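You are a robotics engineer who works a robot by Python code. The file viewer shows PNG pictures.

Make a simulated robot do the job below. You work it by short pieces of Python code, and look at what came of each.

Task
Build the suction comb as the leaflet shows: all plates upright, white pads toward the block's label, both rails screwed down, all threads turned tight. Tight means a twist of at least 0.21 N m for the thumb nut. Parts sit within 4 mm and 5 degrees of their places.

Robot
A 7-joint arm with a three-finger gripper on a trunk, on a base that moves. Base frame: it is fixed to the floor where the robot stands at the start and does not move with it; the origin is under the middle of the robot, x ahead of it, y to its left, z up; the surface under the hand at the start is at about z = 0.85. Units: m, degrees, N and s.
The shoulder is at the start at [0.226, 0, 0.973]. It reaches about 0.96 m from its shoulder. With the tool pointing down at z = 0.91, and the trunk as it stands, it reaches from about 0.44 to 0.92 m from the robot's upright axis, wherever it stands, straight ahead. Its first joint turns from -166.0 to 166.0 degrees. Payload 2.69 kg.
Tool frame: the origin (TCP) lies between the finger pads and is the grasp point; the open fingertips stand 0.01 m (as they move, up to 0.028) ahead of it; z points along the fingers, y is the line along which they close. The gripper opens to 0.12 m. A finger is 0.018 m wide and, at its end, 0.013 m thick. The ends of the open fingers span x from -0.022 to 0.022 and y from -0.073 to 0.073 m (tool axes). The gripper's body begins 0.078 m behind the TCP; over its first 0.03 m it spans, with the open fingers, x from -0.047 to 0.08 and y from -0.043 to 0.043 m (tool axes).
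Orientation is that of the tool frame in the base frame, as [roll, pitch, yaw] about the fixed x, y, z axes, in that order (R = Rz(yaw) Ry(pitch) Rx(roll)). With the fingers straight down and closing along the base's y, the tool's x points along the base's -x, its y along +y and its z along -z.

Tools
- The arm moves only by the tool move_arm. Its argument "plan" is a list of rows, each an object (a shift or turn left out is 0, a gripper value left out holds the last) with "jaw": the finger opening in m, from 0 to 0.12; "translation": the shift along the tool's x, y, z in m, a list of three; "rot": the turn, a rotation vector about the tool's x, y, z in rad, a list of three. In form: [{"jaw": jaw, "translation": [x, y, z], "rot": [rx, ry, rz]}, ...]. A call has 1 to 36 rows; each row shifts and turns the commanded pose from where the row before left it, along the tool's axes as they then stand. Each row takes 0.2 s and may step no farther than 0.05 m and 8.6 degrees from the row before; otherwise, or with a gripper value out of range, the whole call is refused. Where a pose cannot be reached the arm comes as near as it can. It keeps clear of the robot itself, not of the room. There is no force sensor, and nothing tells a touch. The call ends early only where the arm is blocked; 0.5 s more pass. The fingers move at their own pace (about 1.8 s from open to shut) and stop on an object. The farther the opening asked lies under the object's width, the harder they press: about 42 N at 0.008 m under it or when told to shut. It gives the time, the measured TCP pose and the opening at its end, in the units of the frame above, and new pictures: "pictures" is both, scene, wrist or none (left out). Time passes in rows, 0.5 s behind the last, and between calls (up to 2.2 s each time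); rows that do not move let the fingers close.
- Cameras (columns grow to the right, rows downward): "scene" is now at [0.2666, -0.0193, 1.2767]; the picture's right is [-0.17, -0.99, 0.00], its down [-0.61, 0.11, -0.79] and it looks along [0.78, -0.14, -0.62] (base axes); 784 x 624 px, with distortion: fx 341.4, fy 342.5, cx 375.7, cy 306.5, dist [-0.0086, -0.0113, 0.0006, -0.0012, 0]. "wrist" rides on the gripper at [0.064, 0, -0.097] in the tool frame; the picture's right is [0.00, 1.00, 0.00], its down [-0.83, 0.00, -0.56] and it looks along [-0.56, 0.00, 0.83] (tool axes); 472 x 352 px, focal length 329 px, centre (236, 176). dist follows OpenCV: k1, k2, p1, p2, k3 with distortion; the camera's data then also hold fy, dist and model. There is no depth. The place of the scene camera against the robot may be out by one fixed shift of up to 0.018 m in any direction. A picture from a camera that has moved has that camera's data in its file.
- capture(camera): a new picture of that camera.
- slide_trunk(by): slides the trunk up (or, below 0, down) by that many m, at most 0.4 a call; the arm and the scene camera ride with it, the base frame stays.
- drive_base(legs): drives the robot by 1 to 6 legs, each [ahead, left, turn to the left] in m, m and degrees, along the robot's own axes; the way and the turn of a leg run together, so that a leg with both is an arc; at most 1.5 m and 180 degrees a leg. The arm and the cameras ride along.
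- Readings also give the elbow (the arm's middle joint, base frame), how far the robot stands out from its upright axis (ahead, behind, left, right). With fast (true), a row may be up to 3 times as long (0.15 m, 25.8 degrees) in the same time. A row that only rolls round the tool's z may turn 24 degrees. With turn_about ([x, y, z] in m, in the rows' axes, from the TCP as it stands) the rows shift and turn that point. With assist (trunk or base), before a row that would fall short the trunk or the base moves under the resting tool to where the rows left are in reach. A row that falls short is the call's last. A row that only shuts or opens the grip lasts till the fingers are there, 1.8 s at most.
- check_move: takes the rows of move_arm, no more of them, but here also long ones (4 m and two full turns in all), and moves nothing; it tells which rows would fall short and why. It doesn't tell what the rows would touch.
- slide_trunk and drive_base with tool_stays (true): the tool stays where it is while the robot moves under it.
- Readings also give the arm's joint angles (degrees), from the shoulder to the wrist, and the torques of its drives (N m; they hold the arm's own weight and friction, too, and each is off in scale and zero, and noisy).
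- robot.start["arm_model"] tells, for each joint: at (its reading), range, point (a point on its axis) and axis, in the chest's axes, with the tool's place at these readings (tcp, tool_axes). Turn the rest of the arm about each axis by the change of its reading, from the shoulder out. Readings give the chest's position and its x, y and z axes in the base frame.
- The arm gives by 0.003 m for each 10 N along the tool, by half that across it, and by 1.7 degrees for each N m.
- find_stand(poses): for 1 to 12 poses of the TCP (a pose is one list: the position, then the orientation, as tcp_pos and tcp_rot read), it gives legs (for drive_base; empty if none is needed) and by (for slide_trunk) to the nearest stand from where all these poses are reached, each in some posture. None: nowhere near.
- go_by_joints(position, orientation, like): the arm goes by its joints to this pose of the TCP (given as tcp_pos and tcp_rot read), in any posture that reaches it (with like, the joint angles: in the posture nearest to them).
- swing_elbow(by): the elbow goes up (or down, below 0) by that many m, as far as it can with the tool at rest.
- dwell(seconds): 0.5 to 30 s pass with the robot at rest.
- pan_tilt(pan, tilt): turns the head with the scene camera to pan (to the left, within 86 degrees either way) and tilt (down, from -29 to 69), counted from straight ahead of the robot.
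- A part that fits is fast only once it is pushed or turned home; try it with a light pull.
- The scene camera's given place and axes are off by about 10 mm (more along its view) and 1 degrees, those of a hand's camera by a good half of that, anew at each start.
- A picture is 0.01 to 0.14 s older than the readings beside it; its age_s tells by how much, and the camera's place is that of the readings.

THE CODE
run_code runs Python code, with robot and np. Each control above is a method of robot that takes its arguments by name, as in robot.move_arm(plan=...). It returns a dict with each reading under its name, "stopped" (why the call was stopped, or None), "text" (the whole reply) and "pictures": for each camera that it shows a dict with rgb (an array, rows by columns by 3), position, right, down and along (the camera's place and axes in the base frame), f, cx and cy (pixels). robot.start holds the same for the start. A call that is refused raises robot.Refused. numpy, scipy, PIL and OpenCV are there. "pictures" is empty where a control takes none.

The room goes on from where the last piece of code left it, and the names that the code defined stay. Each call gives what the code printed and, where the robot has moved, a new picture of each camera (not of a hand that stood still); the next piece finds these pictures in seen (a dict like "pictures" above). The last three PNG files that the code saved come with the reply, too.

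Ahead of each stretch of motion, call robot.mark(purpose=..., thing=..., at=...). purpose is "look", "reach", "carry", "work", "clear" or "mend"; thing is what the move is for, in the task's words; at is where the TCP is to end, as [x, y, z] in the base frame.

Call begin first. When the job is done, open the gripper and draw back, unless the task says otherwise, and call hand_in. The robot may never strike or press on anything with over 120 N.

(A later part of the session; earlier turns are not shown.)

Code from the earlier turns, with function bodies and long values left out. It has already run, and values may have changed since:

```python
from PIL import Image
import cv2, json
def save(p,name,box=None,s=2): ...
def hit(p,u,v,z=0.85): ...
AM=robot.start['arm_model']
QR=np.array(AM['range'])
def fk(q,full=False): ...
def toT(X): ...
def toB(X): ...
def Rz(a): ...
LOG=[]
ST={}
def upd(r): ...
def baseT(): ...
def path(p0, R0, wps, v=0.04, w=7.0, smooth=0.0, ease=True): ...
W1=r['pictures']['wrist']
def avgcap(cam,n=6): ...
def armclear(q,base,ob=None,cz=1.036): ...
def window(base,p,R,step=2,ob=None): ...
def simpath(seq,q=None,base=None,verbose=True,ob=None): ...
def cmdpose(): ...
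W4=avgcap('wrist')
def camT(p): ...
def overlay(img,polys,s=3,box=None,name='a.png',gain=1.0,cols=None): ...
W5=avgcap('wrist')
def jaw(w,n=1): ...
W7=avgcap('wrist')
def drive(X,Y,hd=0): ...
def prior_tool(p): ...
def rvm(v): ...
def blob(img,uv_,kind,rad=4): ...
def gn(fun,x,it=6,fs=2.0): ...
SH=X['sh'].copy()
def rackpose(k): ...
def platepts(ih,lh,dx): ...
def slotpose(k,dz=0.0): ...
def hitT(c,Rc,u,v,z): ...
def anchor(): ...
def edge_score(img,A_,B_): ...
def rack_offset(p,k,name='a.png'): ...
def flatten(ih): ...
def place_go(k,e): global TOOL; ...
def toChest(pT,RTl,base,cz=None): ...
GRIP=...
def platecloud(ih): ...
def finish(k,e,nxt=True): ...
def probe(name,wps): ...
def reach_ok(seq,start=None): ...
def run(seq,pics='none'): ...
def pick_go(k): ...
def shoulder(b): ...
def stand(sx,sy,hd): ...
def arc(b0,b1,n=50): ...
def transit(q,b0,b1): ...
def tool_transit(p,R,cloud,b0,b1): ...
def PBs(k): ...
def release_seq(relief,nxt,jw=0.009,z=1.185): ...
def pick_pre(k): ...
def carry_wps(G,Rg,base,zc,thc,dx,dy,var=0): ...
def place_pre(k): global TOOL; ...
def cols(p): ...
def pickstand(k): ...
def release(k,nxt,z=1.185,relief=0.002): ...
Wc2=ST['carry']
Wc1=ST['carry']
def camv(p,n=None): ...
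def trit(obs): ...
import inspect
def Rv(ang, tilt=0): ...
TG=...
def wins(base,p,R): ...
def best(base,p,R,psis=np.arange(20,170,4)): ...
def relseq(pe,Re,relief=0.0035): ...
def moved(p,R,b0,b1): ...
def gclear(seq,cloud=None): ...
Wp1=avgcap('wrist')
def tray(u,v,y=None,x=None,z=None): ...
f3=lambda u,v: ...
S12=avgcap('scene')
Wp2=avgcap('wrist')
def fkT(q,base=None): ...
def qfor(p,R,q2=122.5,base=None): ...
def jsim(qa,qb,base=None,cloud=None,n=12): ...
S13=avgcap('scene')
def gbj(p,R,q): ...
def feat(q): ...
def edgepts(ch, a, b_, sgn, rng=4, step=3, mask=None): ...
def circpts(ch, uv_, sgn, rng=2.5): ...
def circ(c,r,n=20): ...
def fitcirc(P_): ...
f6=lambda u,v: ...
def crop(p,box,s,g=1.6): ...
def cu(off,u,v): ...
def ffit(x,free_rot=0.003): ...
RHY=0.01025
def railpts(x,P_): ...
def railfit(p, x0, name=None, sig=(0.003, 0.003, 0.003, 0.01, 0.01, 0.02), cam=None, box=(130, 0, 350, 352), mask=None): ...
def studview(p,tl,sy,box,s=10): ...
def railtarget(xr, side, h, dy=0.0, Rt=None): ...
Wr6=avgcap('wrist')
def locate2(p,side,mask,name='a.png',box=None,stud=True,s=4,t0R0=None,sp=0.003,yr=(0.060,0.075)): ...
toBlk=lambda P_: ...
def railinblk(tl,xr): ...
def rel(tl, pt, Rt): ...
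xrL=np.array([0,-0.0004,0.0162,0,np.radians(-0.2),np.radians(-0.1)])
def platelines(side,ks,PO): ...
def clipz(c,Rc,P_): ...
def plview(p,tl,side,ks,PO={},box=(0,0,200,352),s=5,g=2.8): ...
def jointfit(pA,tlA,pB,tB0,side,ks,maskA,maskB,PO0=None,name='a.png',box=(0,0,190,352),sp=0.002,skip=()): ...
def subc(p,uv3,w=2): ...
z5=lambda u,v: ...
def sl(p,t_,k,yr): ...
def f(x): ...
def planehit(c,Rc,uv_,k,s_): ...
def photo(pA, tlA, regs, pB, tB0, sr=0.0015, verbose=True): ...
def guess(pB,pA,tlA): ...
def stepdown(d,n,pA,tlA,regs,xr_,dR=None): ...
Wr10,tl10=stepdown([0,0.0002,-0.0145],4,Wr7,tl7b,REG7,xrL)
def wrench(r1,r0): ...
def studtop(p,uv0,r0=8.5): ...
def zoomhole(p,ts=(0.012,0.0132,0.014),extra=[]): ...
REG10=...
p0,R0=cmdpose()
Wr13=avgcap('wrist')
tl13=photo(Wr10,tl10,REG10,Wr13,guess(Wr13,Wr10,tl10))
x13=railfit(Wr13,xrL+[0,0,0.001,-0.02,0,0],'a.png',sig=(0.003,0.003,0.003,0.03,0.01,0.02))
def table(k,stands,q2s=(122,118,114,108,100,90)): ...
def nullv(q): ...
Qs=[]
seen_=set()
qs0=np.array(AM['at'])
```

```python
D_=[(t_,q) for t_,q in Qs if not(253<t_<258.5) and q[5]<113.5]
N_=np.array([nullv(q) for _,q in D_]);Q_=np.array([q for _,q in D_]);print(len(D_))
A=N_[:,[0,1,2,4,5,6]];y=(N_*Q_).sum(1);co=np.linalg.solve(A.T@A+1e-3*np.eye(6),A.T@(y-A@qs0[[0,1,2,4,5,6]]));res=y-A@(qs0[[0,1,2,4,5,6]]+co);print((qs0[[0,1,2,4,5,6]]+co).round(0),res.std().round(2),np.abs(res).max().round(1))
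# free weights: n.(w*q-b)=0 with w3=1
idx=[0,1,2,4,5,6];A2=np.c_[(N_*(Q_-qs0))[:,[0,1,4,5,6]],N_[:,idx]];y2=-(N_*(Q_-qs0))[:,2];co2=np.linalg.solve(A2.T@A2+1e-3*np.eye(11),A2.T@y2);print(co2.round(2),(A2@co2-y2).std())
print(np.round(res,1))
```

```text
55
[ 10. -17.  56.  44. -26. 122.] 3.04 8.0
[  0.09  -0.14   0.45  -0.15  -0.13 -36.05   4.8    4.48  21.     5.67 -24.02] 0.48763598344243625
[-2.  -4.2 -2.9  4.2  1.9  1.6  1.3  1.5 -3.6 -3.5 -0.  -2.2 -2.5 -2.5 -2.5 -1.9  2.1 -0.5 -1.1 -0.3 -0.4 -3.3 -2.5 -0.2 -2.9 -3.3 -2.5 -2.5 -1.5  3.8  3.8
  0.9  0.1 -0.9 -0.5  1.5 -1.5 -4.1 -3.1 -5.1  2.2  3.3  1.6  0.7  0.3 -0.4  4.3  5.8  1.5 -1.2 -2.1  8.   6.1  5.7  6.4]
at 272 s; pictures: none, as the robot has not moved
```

```python
M=Image.new('RGB',(1800,1400))
for i,p_ in enumerate((W7,Wc1,Wc2,W4,W1,W5)):
    M.paste(crop(p_,(397,0,472,352),4,1.6),(i*300,0))
M.save('a.png')
S16=avgcap('scene');crop(S16,(200,520,420,624),8,1.3).save('b.png')
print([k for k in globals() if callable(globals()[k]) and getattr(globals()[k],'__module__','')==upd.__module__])
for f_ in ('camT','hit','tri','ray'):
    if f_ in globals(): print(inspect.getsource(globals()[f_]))
```

```text
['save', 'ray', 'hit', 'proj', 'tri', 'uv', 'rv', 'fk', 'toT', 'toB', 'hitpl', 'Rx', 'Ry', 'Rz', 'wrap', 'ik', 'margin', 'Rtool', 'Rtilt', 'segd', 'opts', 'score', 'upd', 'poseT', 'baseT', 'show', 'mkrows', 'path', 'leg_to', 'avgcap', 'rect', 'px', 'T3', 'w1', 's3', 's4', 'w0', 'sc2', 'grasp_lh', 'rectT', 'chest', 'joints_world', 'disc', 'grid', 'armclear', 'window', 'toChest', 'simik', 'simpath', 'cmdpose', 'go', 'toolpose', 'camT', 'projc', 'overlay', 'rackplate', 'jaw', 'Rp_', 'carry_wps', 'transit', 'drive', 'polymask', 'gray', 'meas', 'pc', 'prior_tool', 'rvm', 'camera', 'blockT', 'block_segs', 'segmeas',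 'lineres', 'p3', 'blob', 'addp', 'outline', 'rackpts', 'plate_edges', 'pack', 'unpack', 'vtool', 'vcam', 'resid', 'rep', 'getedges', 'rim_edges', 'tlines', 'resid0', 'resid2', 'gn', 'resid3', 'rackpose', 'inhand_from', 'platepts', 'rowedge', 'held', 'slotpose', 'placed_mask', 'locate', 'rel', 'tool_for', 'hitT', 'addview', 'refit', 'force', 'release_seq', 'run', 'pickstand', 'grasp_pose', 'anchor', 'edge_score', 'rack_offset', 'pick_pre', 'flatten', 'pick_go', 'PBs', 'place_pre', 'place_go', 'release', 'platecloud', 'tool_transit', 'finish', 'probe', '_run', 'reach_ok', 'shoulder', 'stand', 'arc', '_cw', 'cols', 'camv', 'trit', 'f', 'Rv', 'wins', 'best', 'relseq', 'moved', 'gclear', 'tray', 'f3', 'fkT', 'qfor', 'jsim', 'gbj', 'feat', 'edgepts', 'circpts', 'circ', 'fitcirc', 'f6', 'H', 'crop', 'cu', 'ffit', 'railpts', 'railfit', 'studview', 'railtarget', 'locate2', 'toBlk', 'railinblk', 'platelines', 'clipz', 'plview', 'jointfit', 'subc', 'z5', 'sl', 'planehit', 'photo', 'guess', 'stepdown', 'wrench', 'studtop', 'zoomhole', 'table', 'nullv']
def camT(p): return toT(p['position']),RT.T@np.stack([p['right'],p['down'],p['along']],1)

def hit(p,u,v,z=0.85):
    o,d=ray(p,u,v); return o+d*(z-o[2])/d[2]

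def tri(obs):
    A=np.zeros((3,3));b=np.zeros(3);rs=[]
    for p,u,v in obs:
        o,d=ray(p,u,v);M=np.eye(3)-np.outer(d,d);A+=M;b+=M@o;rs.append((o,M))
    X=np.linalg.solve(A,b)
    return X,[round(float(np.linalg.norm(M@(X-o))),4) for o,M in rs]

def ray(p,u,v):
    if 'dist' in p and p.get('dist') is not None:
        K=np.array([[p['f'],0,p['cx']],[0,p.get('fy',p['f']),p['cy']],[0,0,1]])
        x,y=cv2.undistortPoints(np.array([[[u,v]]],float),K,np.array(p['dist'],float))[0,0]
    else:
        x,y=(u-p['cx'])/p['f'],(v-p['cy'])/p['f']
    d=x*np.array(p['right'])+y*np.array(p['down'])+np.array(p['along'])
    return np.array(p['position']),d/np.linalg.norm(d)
at 272 s; pictures: a.png, b.png
```

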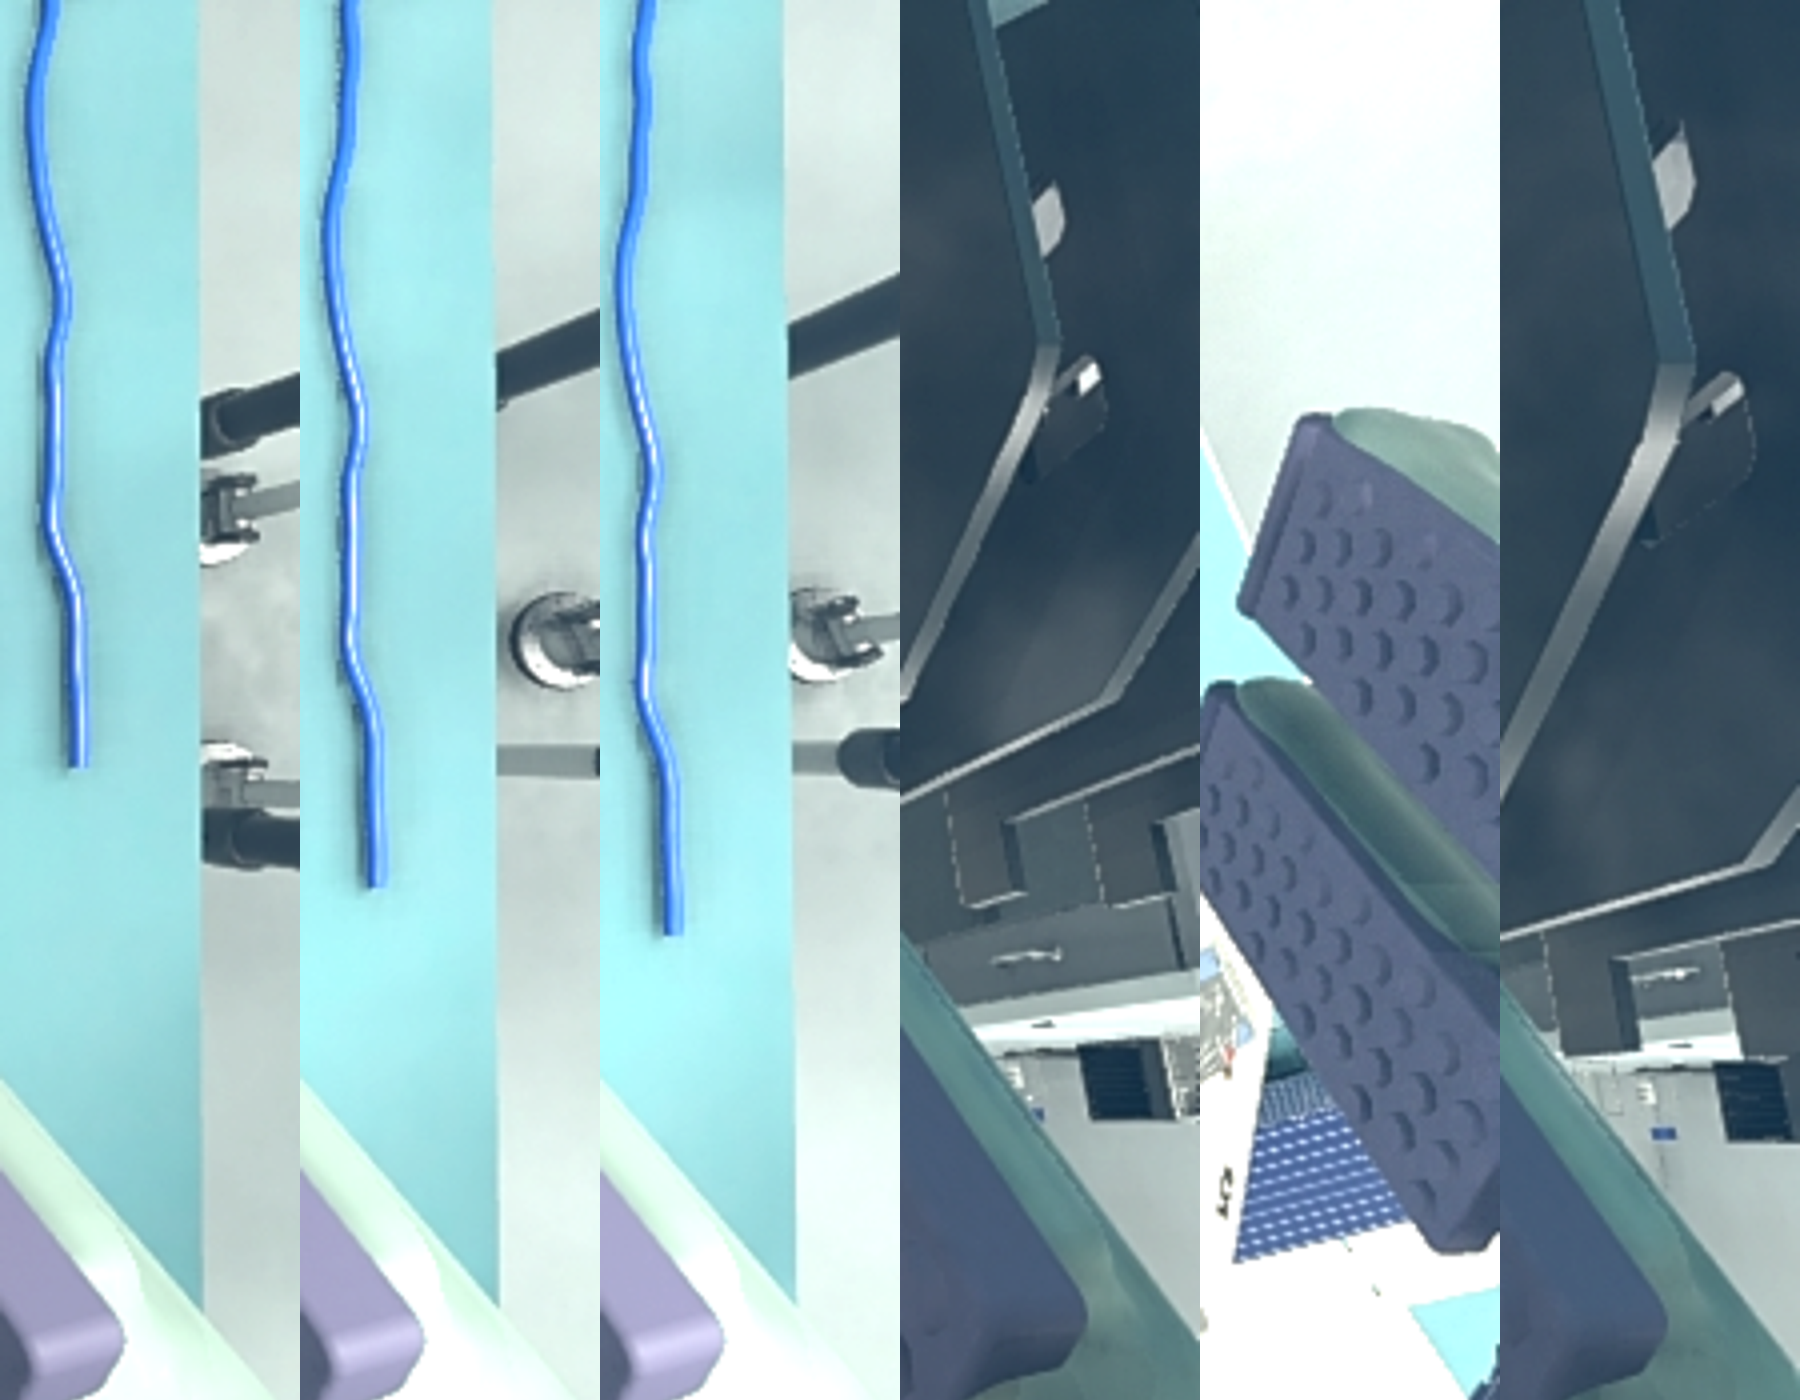

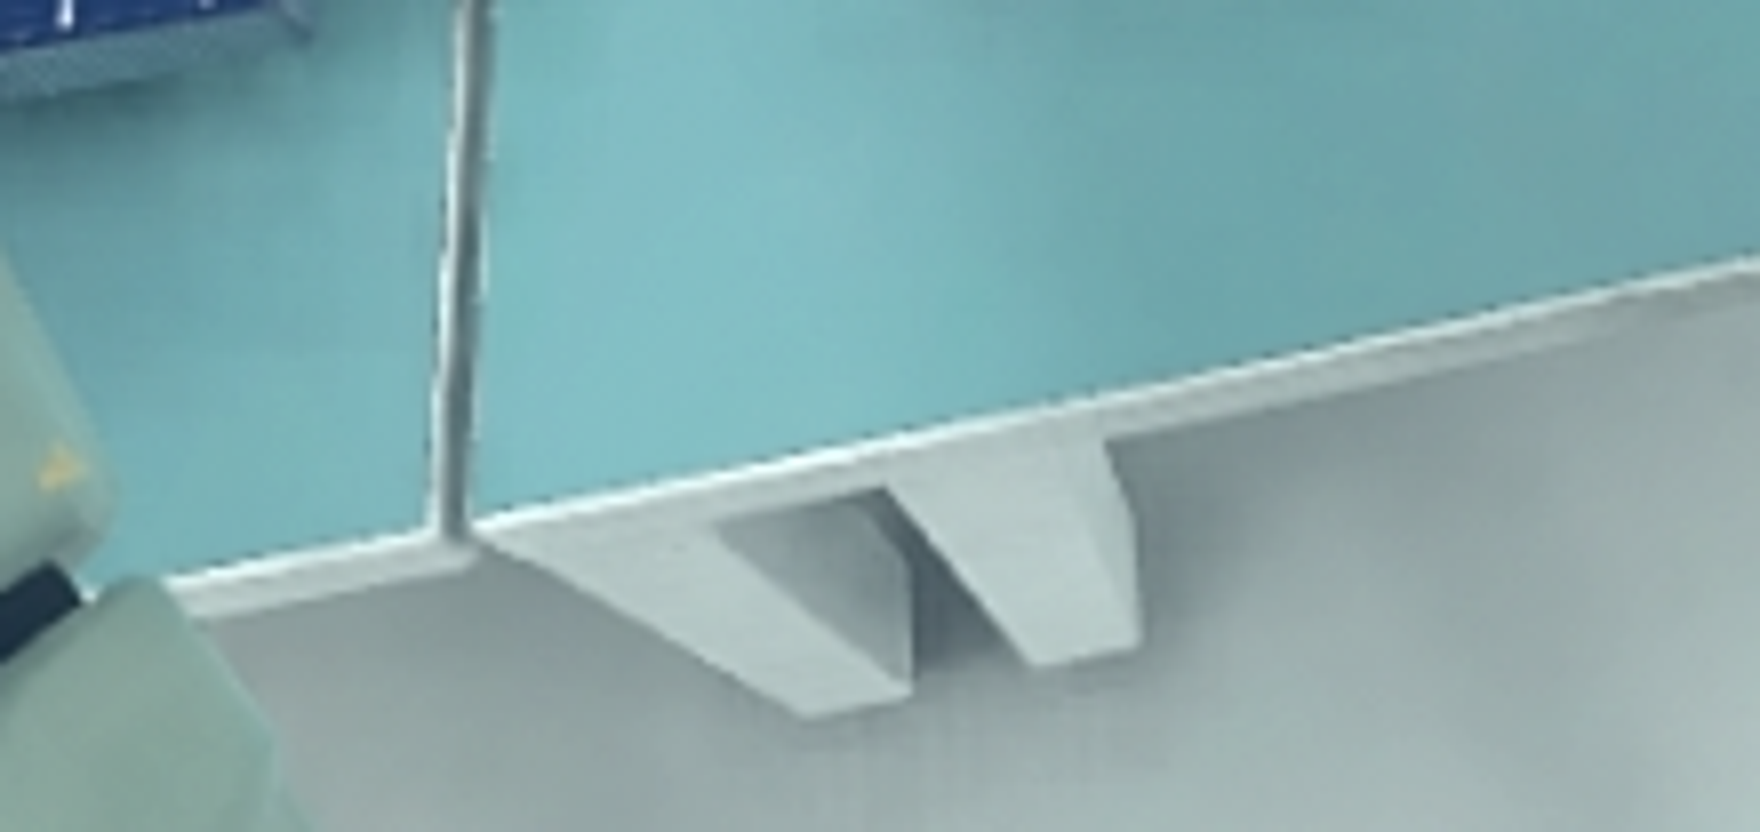

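```python
def bT(p):
    x,y,h=p['rd']['robot x, y, heading'];t=toT([x,y,0]);return np.array([t[0],t[1],h+53.13])
for p_,uvs in ((W7,[(205,520),(205,785),(220,420),(299,395),(220,840)]),(Wc1,[(555-300,640),(200,380),(299,340),(200,760)]),(Wc2,[(830-600,635),(190,350),(299,300),(245,760)])):
    b=bT(p_);c,Rc=camv(p_);print('base',b.round(3),'cam',c.round(3))
    for u,v in uvs:
        o=[]
        for z in (0.0,0.3,0.6):
            P_=hitT(c,Rc,397+u/4,v/4,z);o.append((Rz(-np.radians(b[2]))@(P_-[b[0],b[1],0]))[:2].round(3).tolist())
        print('   ',(u,v),o)
for nm,(u,v),z in (('L leg FL',(805,715),0),('L leg FR',(912,693),0),('L leg BR',(912,570),0),('R leg FL',(1035,667),0),('R leg FR',(1142,645),0),('R leg BR',(1135,520),0),('seam',(450,530),0.851),('edge',(1700,265),0.851)):
    print(nm,toT(hit(S16,200+u/8,520+v/8,z)).round(3))
print(toT(S16['position']))
```

```text
base [-0.384  0.032  1.13 ] cam [0.337 0.092 1.32 ]
    (205, 520) [[-0.157, -0.138], [0.043, -0.096], [0.243, -0.055]]
    (205, 785) [[-0.146, 0.13], [0.051, 0.11], [0.249, 0.091]]
    (220, 420) [[-0.176, -0.239], [0.028, -0.175], [0.232, -0.11]]
    (299, 395) [[-0.258, -0.263], [-0.035, -0.193], [0.188, -0.123]]
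    (220, 840) [[-0.159, 0.185], [0.041, 0.154], [0.241, 0.122]]
base [-0.4   -0.095 24.53 ] cam [0.336 0.049 1.327]
    (255, 640) [[-0.145, 0.138], [0.053, 0.067], [0.25, -0.003]]
    (200, 380) [[-0.208, -0.125], [0.004, -0.136], [0.216, -0.147]]
    (299, 340) [[-0.318, -0.119], [-0.081, -0.132], [0.156, -0.144]]
    (200, 760) [[-0.042, 0.224], [0.133, 0.134], [0.307, 0.044]]
base [-0.364 -0.116 25.03 ] cam [0.337 0.032 1.325]
    (230, 635) [[-0.158, 0.145], [0.036, 0.075], [0.229, 0.006]]
    (190, 350) [[-0.252, -0.133], [-0.037, -0.14], [0.178, -0.146]]
    (299, 300) [[-0.376, -0.131], [-0.133, -0.138], [0.111, -0.145]]
    (245, 760) [[-0.115, 0.265], [0.069, 0.168], [0.253, 0.072]]
L leg FL [0.054 1.031 0.   ]
L leg FR [0.054 0.992 0.   ]
L leg BR [0.09 0.99 0.  ]
R leg FL [0.054 0.947 0.   ]
R leg FR [0.054 0.907 0.   ]
R leg BR [0.091 0.906 0.   ]
seam [0.012 0.948 0.851]
edge [0.013 0.772 0.851]
[-0.0553  0.8273  1.3276]
at 272 s; pictures: none, as the robot has not moved
```

```python
p0,R0=cmdpose();B3=stand(-0.10,0.12,25)
pa=p0+[-0.0004,-0.001,0.036];pb=pa+[0,0.048,0.022]
seq=[(p0+[-0.0002,-0.001,0.008],R0,0.057),(p0+[-0.0004,-0.001,0.022],R0,0.057),(pa,R0,0.057),(pa+[0,0.02,0.008],R0,0.057),(pb,R0,0.057)]
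seq+=path(pb,R0,[(np.array([0.47,0.945,1.148]),Rv(89.6+100),0.061)],0.04,8.4,ease=False)
q,mc,me=simpath(seq,verbose=False);print(len(seq),q.round(0),mc,gclear(seq),transit(q,baseT(),B3),tool_transit(*seq[-1][:2],GRIP,baseT(),B3))
COMB=np.vstack([platepts(slotpose(k,-0.0197),np.array([[s_*np.interp(h,[0,SH[2],SH[0]],[SH[4],SH[4],SH[5]]),h] for s_ in (-1,1) for h in np.linspace(0.02,SH[0],40)]+[[y,SH[0]] for y in np.linspace(-.035,.035,20)]),d_) for k in range(1,9) for d_ in (-.0015,.0015)])
from scipy.spatial import cKDTree
KC=cKDTree(COMB);print([round(KC.query(GRIP@s[1].T+s[0])[0].min(),3) for s in seq])
run(seq);Wr14=avgcap('wrist');save(Wr14,'a.png',None,3);print(transit(ST['q'],baseT(),B3))
```

```text
17 [-16. 124.  85.  58.  62. 111.  57.] 0.053003106468734656 0.11823684258051373 [0.1043 0.0772 0.1005 0.2011] 0.12864198132971916
[np.float64(0.01), np.float64(0.01), np.float64(0.01), np.float64(0.027), np.float64(0.054), np.float64(0.057), np.float64(0.06), np.float64(0.067), np.float64(0.077), np.float64(0.089), np.float64(0.101), np.float64(0.114), np.float64(0.128), np.float64(0.142), np.float64(0.156), np.float64(0.171), np.float64(0.182)]
t 276.0 stop None | p [0.4691 0.9459 1.1499] z [-0.003  0.007 -1.   ] y [-0.985 -0.172  0.002] w 0.0606 
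 q [-15.7, 123.9, 85.6, 56.9, 62.6, 111.2, 57.5] tq [0.16, 19.59, -6.96, -3.16, 0.0, 0.21, 0.03] elb [0.152 1.044 1.241] base [-0.2965  0.7821 25.1301] chest z 1.0387
 err mm [-0.9  0.9  1.9] deg [0.38 0.17 0.33] rows 17 []
[0.1031 0.076  0.0995 0.2012]
at 276 s; pictures: scene, wrist, a.png
```

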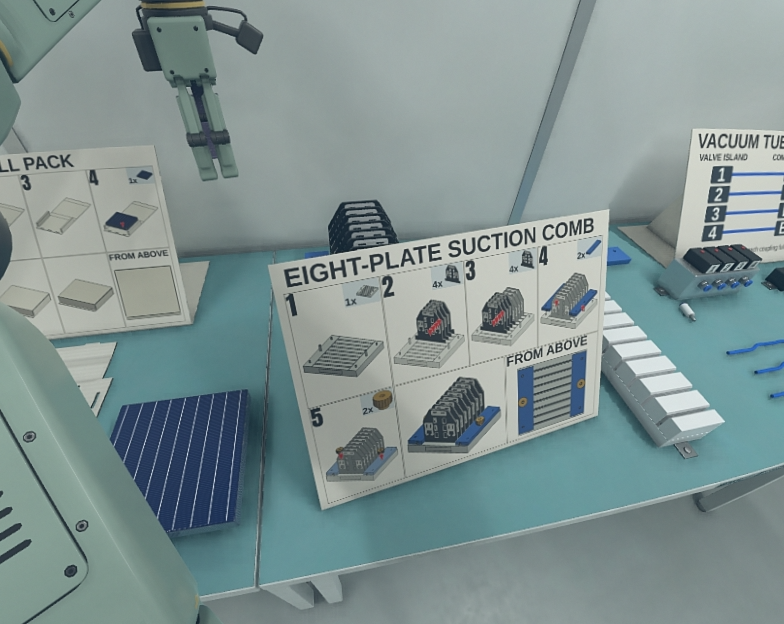

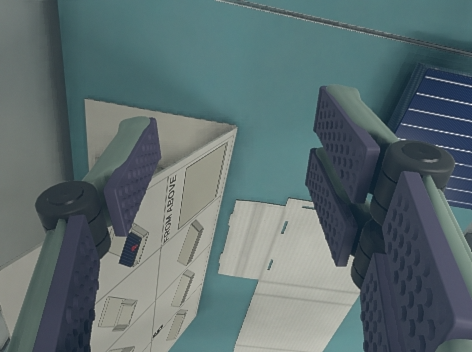

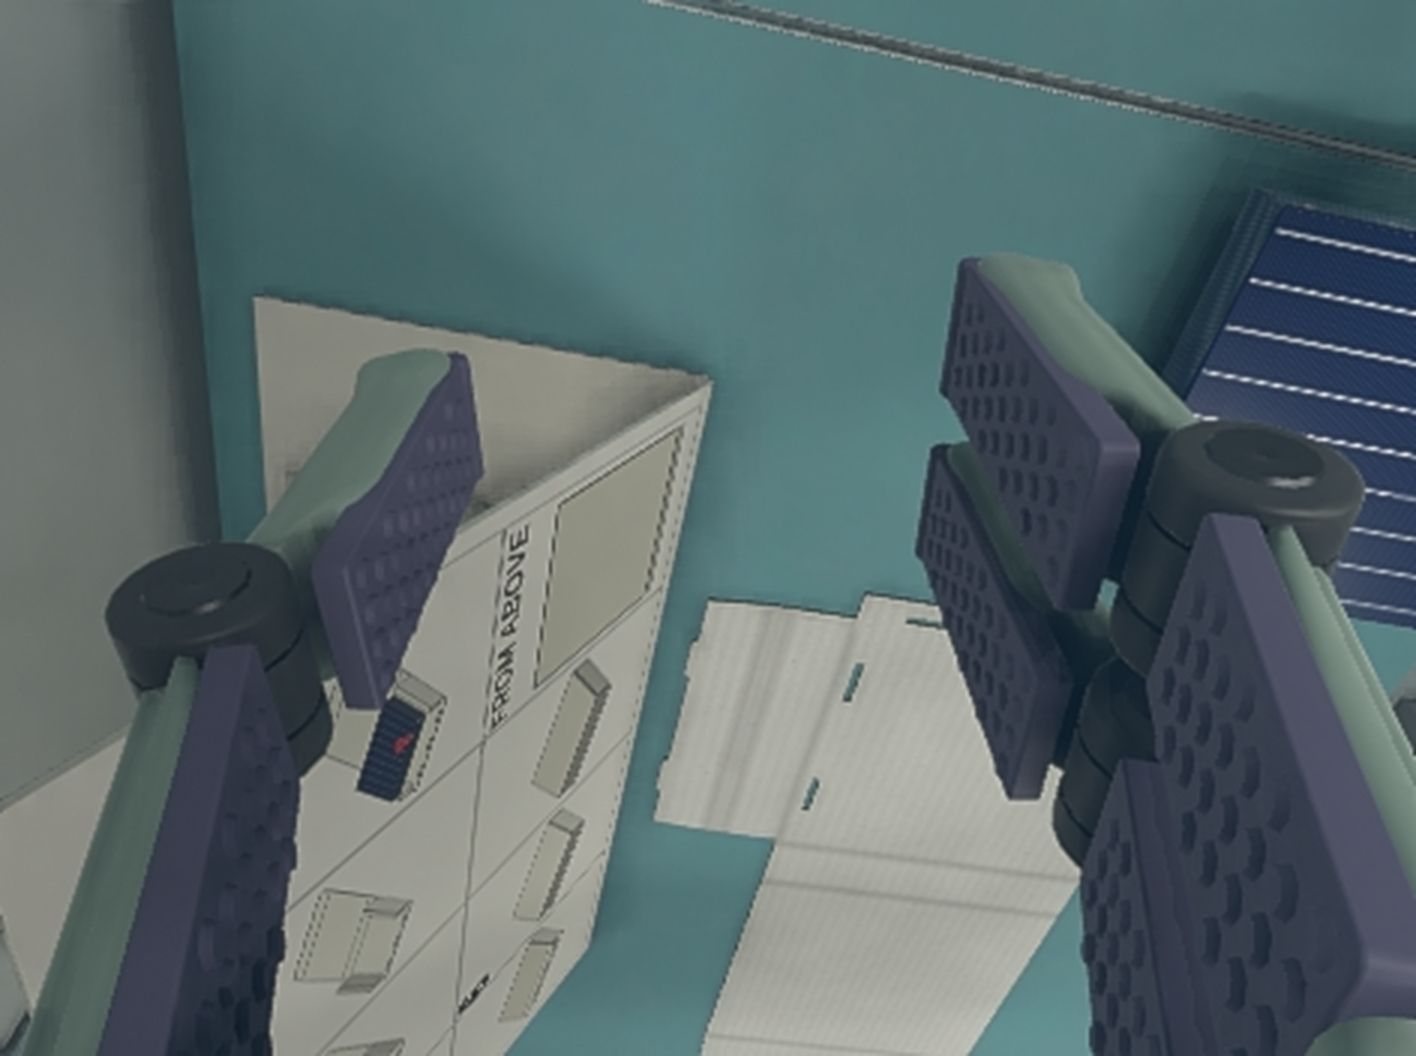

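```python
R2=np.array([0.506,0.213,0])
robot.mark(purpose="reach", thing="rail", at=[float(x) for x in toB(R2+[0,0,0.881])])
drive(*B3);anchor();Wr15=avgcap('wrist');S17=avgcap('scene');save(Wr15,'a.png',None,3);print(shoulder(baseT()))
```

```text
t 281.7 stop None | p [0.4542 0.188  1.1502] z [-0.001  0.007 -1.   ] y [-0.987 -0.162  0.   ] w 0.0606 
 q [-15.6, 124.0, 85.7, 56.8, 62.7, 111.3, 57.7] tq [0.13, 18.99, -7.36, -3.58, -0.16, 0.15, 0.01] elb [0.137 0.286 1.244] base [-0.3165  0.0236 24.8301] chest z 1.0386
[]
 err mm [3.4 5.5 2.2] deg [0.39 0.06 0.03]
[-0.1128  0.1179]
at 282 s; pictures: scene, wrist, a.png
```

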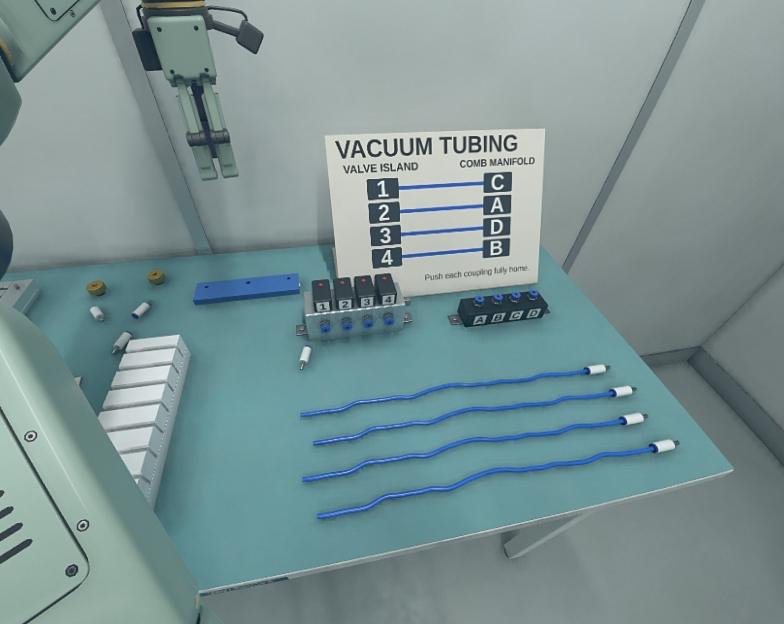

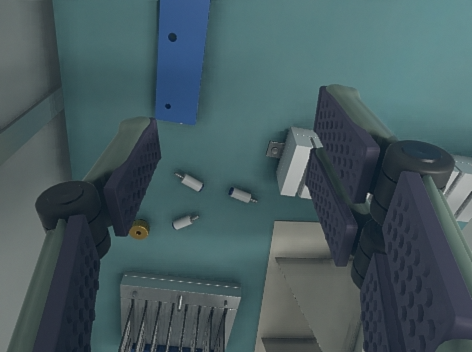

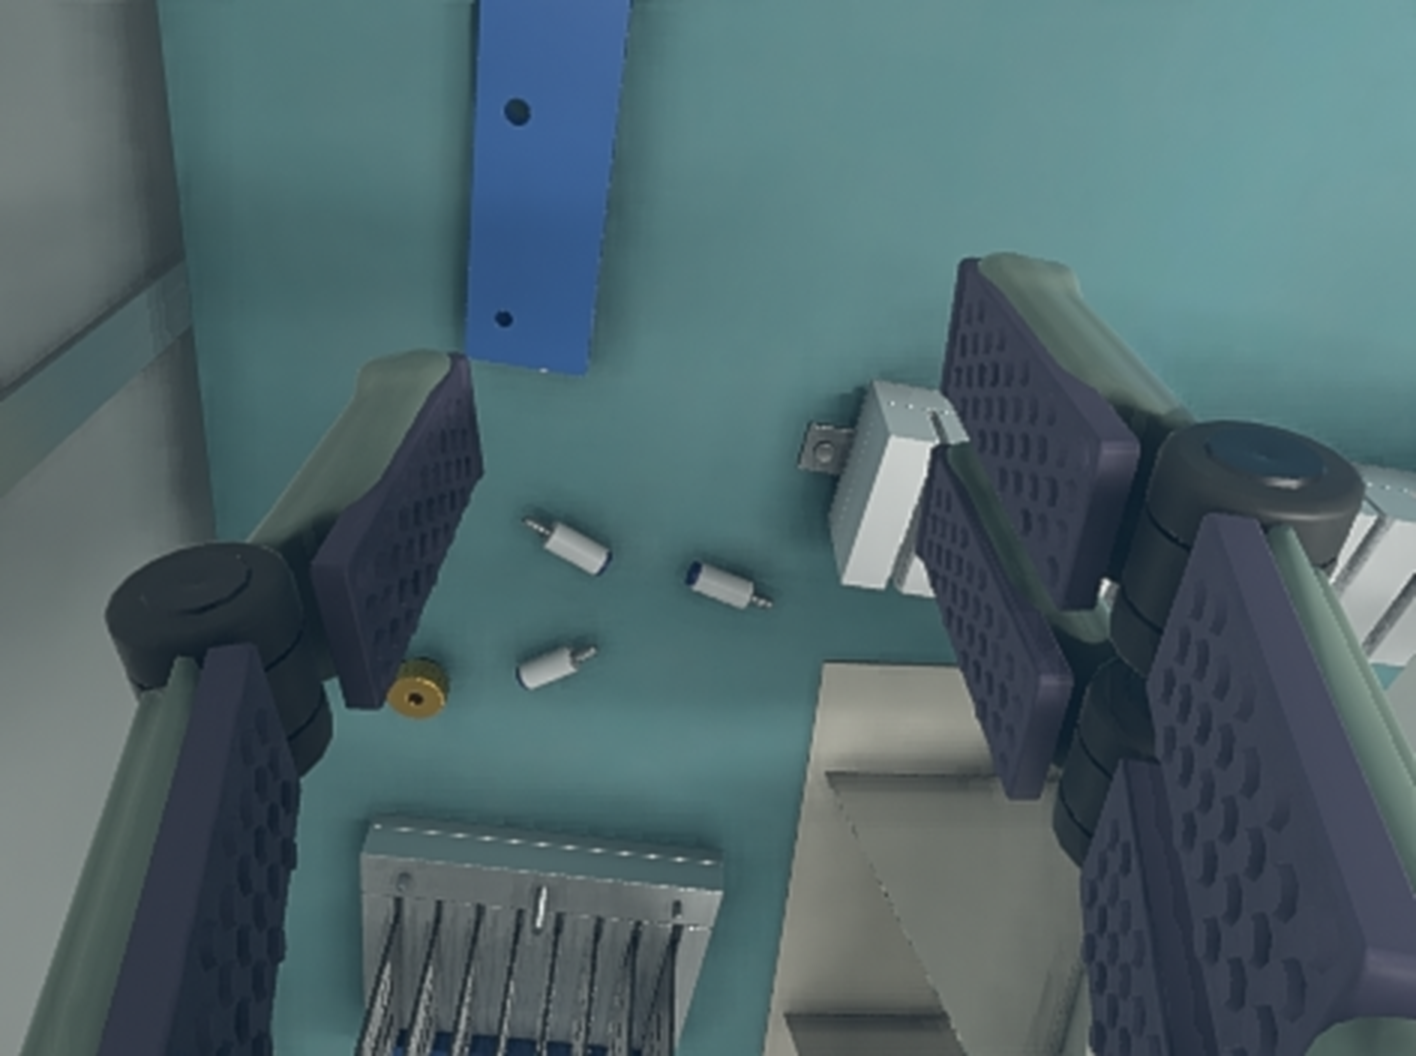

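```python
c,Rc=camv(Wr15);hs=[hitT(c,Rc,*blob(Wr15['rgb'],f3(*u),'blue',r_),0.8645) for u,r_ in (((517,112),6),((504,319),4))];print(np.round(hs,4))
d=hs[1]-hs[0];yaw2=np.degrees(np.arctan2(d[1],d[0]))-90;print(yaw2,np.linalg.norm(d))
ph=hs[0]-RHY*np.array([np.cos(np.radians(yaw2)),np.sin(np.radians(yaw2)),0]);ph[2]=0.925
p0,R0=cmdpose()
seq=path(p0,R0,[((p0+ph)/2+[0,0.01,0],Rv(275)),(ph,Rv(yaw2))],0.04,8.5,0.5);q,mc,me=simpath(seq,verbose=False);print(len(seq),q.round(0),mc,me,gclear(seq))
assert gclear(seq)>0.025
run(seq);Wq1=avgcap('wrist');xq=railfit(Wq1,[0.0,0.0,prior_tool(Wq1)[0][2]-0.8642,0,0,0],'a.png')
```

```text
[[0.518  0.2135 0.8645]
 [0.5185 0.2937 0.8645]]
-0.30848089252714317 0.08012886594597778
22 [ -14.  119.  116.   67.   53.   81. -108.] 0.09934515714445494 1.807771343463736e-07 0.06091191713571148
t 286.9 stop None | p [0.5067 0.2131 0.9287] z [ 0.002 -0.002 -1.   ] y [ 1.    -0.006  0.002] w 0.061 
 q [-17.6, 110.9, 101.1, 67.6, 66.5, 88.1, -112.3] tq [-0.05, 21.13, -8.75, -3.73, -0.03, 0.14, 0.03] elb [0.163 0.323 1.161] base [-0.3166  0.0234 24.8301] chest z 1.0388
 err mm [-1.1 -0.5  3.7] deg [-0.1  -0.1  -0.06] rows 22 []
rail in tool mm [ 1.54 -0.64 64.19] deg [-0.44  0.2  -0.19] res 0.1 sd [0.15 0.05 0.3  0.35 0.13 0.06] [68, 67, 21] [20, 20]
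at 287 s; pictures: scene, wrist, a.png
```

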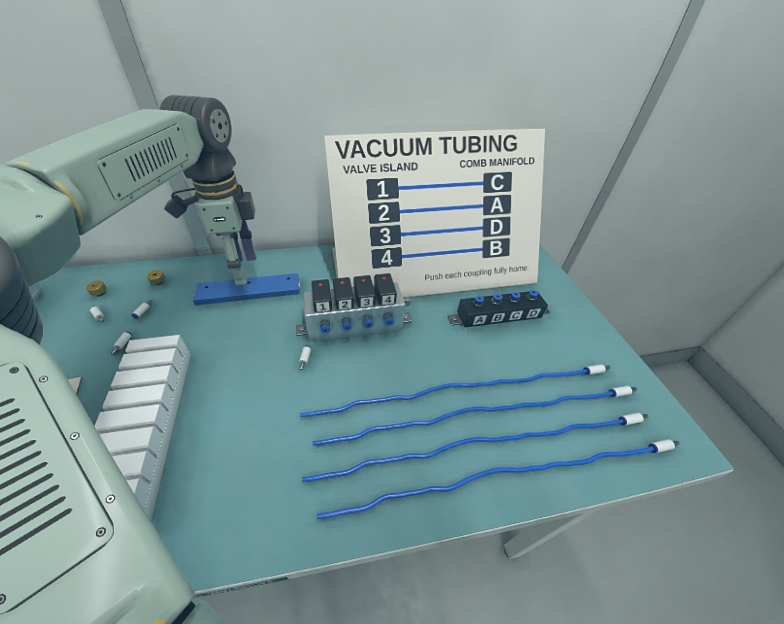

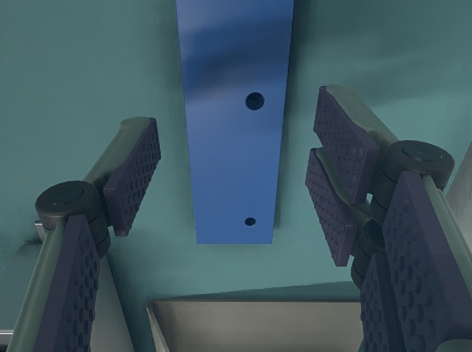

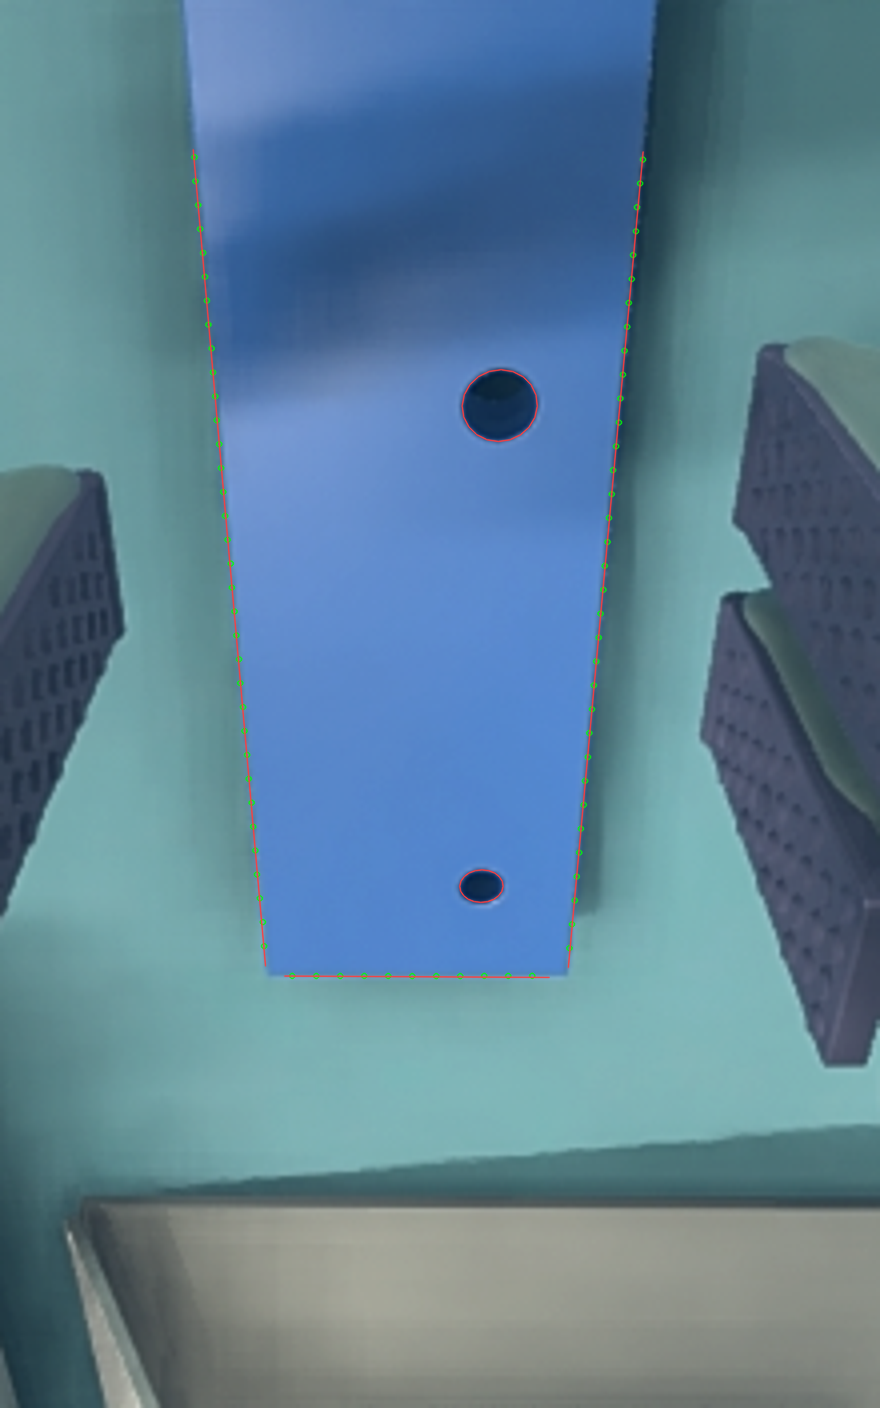

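```python
p0,R0=cmdpose();t,R=prior_tool(Wq1)
d=R@np.array([xq[0]-0.0010,xq[1]+0.0004,xq[2]-0.0163]);Rg=R0@Rz(xq[5]+np.radians(0.1))
run(path(p0,R0,[(p0+d,Rg,0.061)],0.025,7));Wq2=avgcap('wrist');xq=railfit(Wq2,[0.001,-0.0004,0.0163,0,0,0])
if abs(xq[0]-0.0009)<0.0006 and abs(xq[1])<0.0016 and abs(xq[2]-0.0163)<0.0013:
    jaw(0.040);Wq3=avgcap('wrist');xq=railfit(Wq3,xq,'a.png')
```

```text
t 288.0 stop None | p [0.5054 0.2154 0.8773] z [-0.    -0.002 -1.   ] y [ 1.    -0.006 -0.   ] w 0.061 
 q [-18.1, 107.5, 103.4, 70.2, 68.8, 83.9, -113.6] tq [0.38, 21.5, -8.98, -3.47, 0.01, 0.0, 0.03] elb [0.165 0.332 1.137] base [-0.3166  0.0234 24.8301] chest z 1.0388
 err mm [-2.2  1.4  0.2] deg [-0.1   0.   -0.15] rows 3 []
rail in tool mm [-0.23 -0.01 14.9 ] deg [-0.4   0.07 -0.18] res 0.1 sd [0.13 0.04 0.16 0.26 0.08 0.05] [78, 78, 26] [20, 20]
at 288 s; pictures: scene, wrist
```

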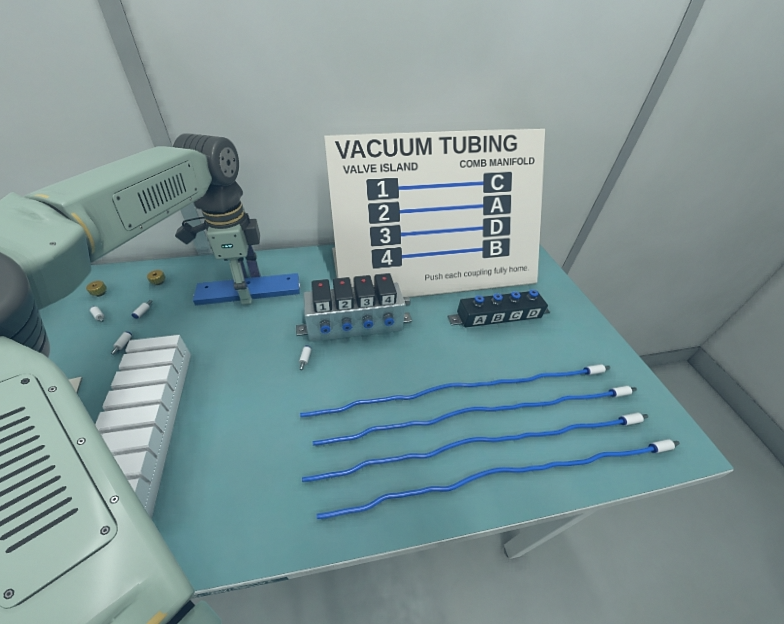

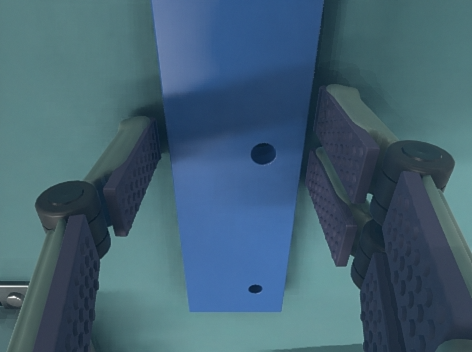

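```python
p0,R0=cmdpose();d=R0@np.array([-0.0017,0.0003,-0.0018])
run([(p0+d,R0,None)]);Wq2=avgcap('wrist');xq=railfit(Wq2,[0.001,-0.0004,0.016,0,0,0])
if abs(xq[0]-0.0009)<0.0007:
    jaw(0.040);Wq3=avgcap('wrist');xq=railfit(Wq3,xq,'a.png')
```

```text
t 288.6 stop None | p [0.5062 0.214  0.881 ] z [ 0.002 -0.002 -1.   ] y [ 1.    -0.008  0.002] w 0.0612 
 q [-17.9, 107.7, 103.3, 69.9, 68.7, 84.1, -113.5] tq [0.13, 21.83, -9.13, -3.3, -0.04, 0.11, -0.05] elb [0.163 0.328 1.139] base [-0.3166  0.0234 24.8301] chest z 1.0388
 err mm [-1.7  1.6  2.1] deg [-0.1  -0.1  -0.25] rows 1 []
rail in tool mm [ 1.16 -1.05 17.48] deg [-0.08  0.07 -0.25] res 0.1 sd [0.13 0.04 0.16 0.26 0.08 0.05] [79, 78, 26] [20, 20]
t 289.5 stop None | p [0.506  0.2138 0.881 ] z [ 0.    -0.002 -1.   ] y [ 1.     0.001 -0.   ] w 0.0502 
 q [-17.9, 107.7, 103.3, 69.9, 68.6, 84.1, -114.0] tq [0.42, 21.9, -9.05, -4.08, 0.09, 0.06, 0.07] elb [0.163 0.328 1.139] base [-0.3166  0.0234 24.8301] chest z 1.0388
rail in tool mm [ 1.22 -0.45 17.51] deg [-0.32  0.11  0.16] res 0.11 sd [0.13 0.04 0.17 0.26 0.08 0.05] [68, 75, 26] [20, 20]
at 290 s; pictures: scene, wrist, a.png
```

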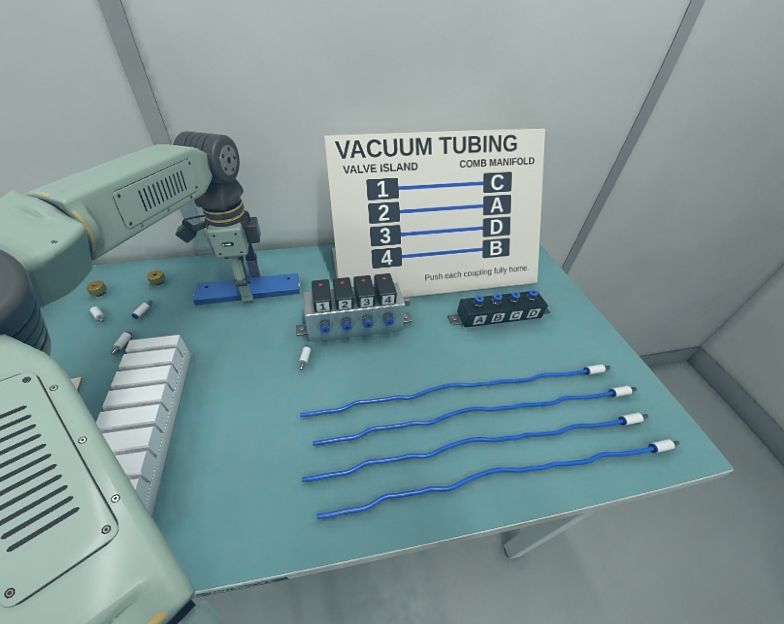

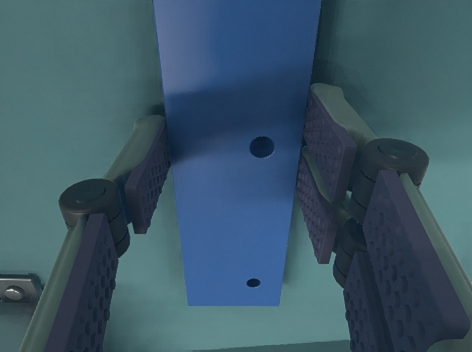

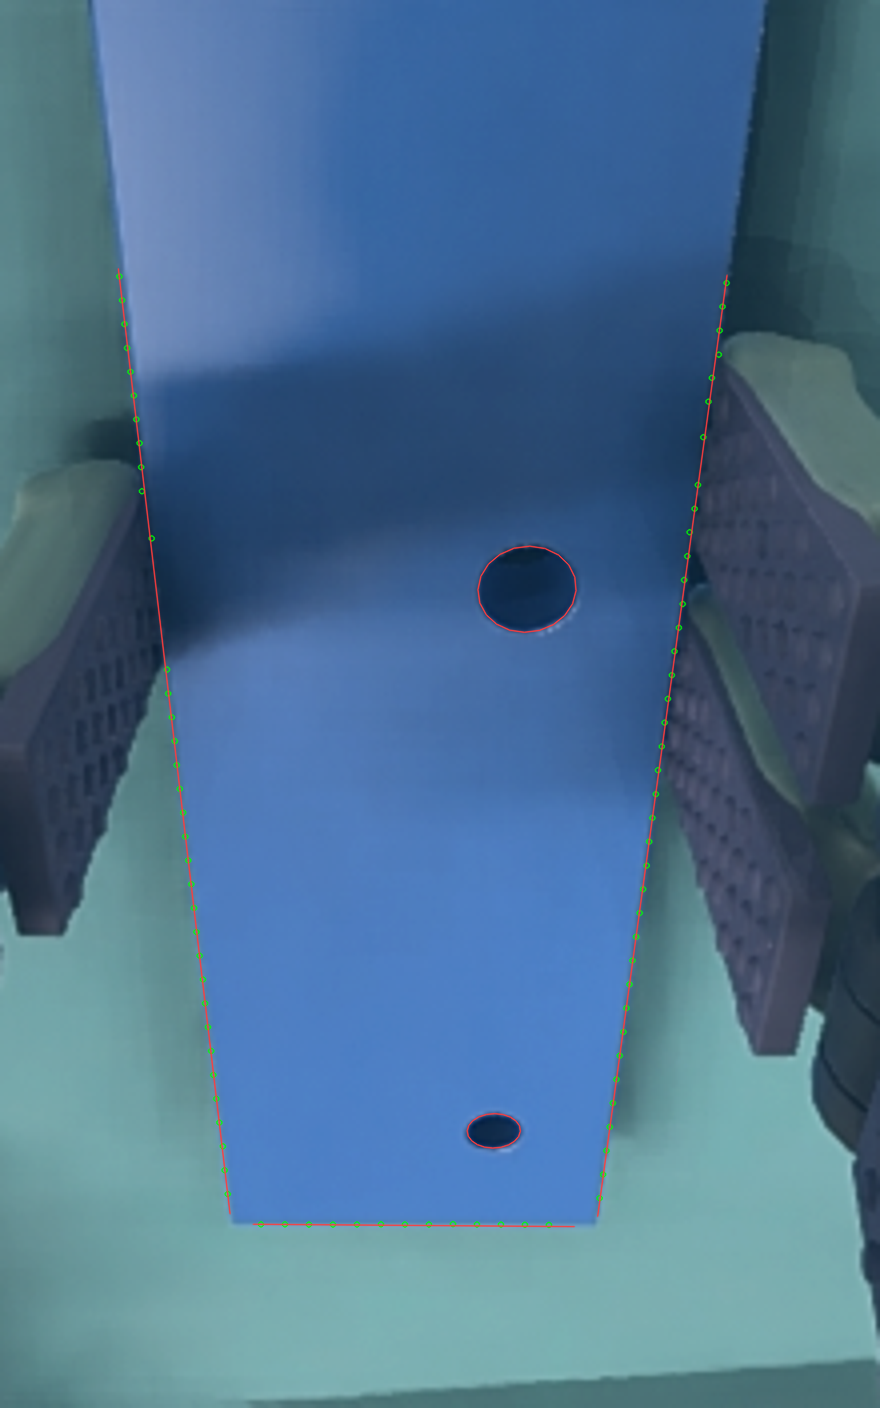

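```python
def scam(p,x):
    c,Rc=camT(p);return c+Rc@x[:3],Rc@rvm(x[3:6])
def sproj(p,x,P_):
    c,Rc=scam(p,x);Y=(np.atleast_2d(P_)-c)@Rc;K=np.array([[p['f'],0,p['cx']],[0,p['fy'],p['cy']],[0,0,1.]])
    return cv2.projectPoints(Y,np.zeros(3),np.zeros(3),K,np.array(p['dist'],float))[0][:,0]-0.5
c,Rc=camv(Wp2);NA=hitT(c,Rc,*f3(613,329),0.872);NB=hitT(c,Rc,*f3(345,369),0.872);print(NA,NB)
KP=[(S13,[0.2100,0.1516,.8642],'blue'),(S13,[0.2226,0.0727,.8642],'blue'),(S13,[0.2358,-0.0063,.8642],'blue')]+[(S_,[0.518,y,.8642],'blue') for S_ in (S13,S17) for y in (.1335,.2135,.2937)]
G0=[(535.8,380.4),(574.8,366.5),(610.4,353.5),(474,261),(438,264),(403,267),(290,279),(248,283),(206,286)]
KO=[(p_,P_,blob(p_['rgb'],g,'blue',3)) for (p_,P_,_),g in zip(KP,G0)]
M=Image.new('RGB',(1800,1200))
LC={'TL':[(S16,(267.5,265.5)),(S12,(634.5,300))],'TR':[(S16,(609,210)),(S13,(326.5,229.5))],'BL':[(S16,(321,510)),(S12,(512,537))],'BR':[(S16,(598,418)),(S13,(364,456))]}
i=0
for nm,v in LC.items():
    for p_,uv_ in v:
        bx=(int(uv_[0])-15,int(uv_[1])-15,int(uv_[0])+15,int(uv_[1])+15);M.paste(Image.fromarray(overlay(p_['rgb'],[[uv_]],15,bx,None)),((i%4)*450,(i//4)*450));i+=1
M.crop((0,0,1800,900)).save('a.png')
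def f(x):
    r=[x[:3]/0.012,x[3:6]/0.017]+[(sproj(p_,x,P_)[0]-u)/0.7 for p_,P_,u in KO]
    for j,(nm,v) in enumerate(LC.items()):
        r+=[(sproj(p_,x,x[6+3*j:9+3*j])[0]-u)/1.0 for p_,u in v]
    r.append([(x[8]-x[11])/0.001,(x[14]-0.853)/0.002,(x[17]-0.853)/0.002])
    return np.concatenate(r)
xs_,C_,rr=gn(f,np.r_[np.zeros(6),.253,.873,1.118,.298,.46,1.118,.1,.875,.853,.145,.445,.853],10,3);SC=xs_[:6];print(SC.round(4),xs_[6:].reshape(4,3).round(4),rr.round(1))
def shit(p,u,v,z):
    c,Rc=scam(p,SC);K=np.array([[p['f'],0,p['cx']],[0,p['fy'],p['cy']],[0,0,1.]]);x_,y_=cv2.undistortPoints(np.array([[[u+.5,v+.5]]],float),K,np.array(p['dist'],float))[0,0];d=Rc@[x_,y_,1];return c+d*(z-c[2])/d[2]
for nm,(u,v),z in (('L leg FL',(805,715),0),('L leg FR',(912,693),0),('R leg FL',(1035,667),0),('R leg FR',(1142,645),0),('seam',(450,530),0.851),('edge',(1700,265),0.851)):
    print(nm,shit(S16,200+(u+.5)/8-.5,520+(v+.5)/8-.5,z).round(3))
c,Rc=camv(W7);print('edge by wrist',hitT(c,Rc,397+200/4,50,0.851));c,Rc=camv(Wp1);print('seam by wrist',hitT(c,Rc,*f3(868,270),0.851))
```

```text
[0.5488 0.5041 0.872 ] [0.5648 0.3965 0.872 ]
[ 0.0009 -0.0059  0.0243  0.0169  0.0239 -0.0078] [[0.2476 0.879  1.1102]
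 [0.2982 0.4547 1.1105]
 [0.0971 0.8514 0.8536]
 [0.1479 0.4385 0.8516]] [  0.1  -0.5   2.    1.    1.4  -0.5  -0.   -0.3   0.4   0.    0.5  -0.1  -0.8   0.3  -0.6   0.7  -0.7   0.6   0.1   0.    0.5  -0.3   0.5  -0.4  -6.1  -0.9
   0.5   1.4  -0.3   0.    0.2   0.3   2.2   0.2 -10.8  -0.9   0.7  -0.7  -0.6   0.3  -0.3   0.3  -0.7]
L leg FL [0.093 0.99  0.   ]
L leg FR [0.092 0.952 0.   ]
R leg FL [0.092 0.907 0.   ]
R leg FR [0.091 0.867 0.   ]
seam [0.038 0.927 0.851]
edge [0.037 0.757 0.851]
edge by wrist [ 0.0255 -0.0954  0.851 ]
seam by wrist [0.5233 0.9251 0.851 ]
at 290 s; pictures: a.png
```

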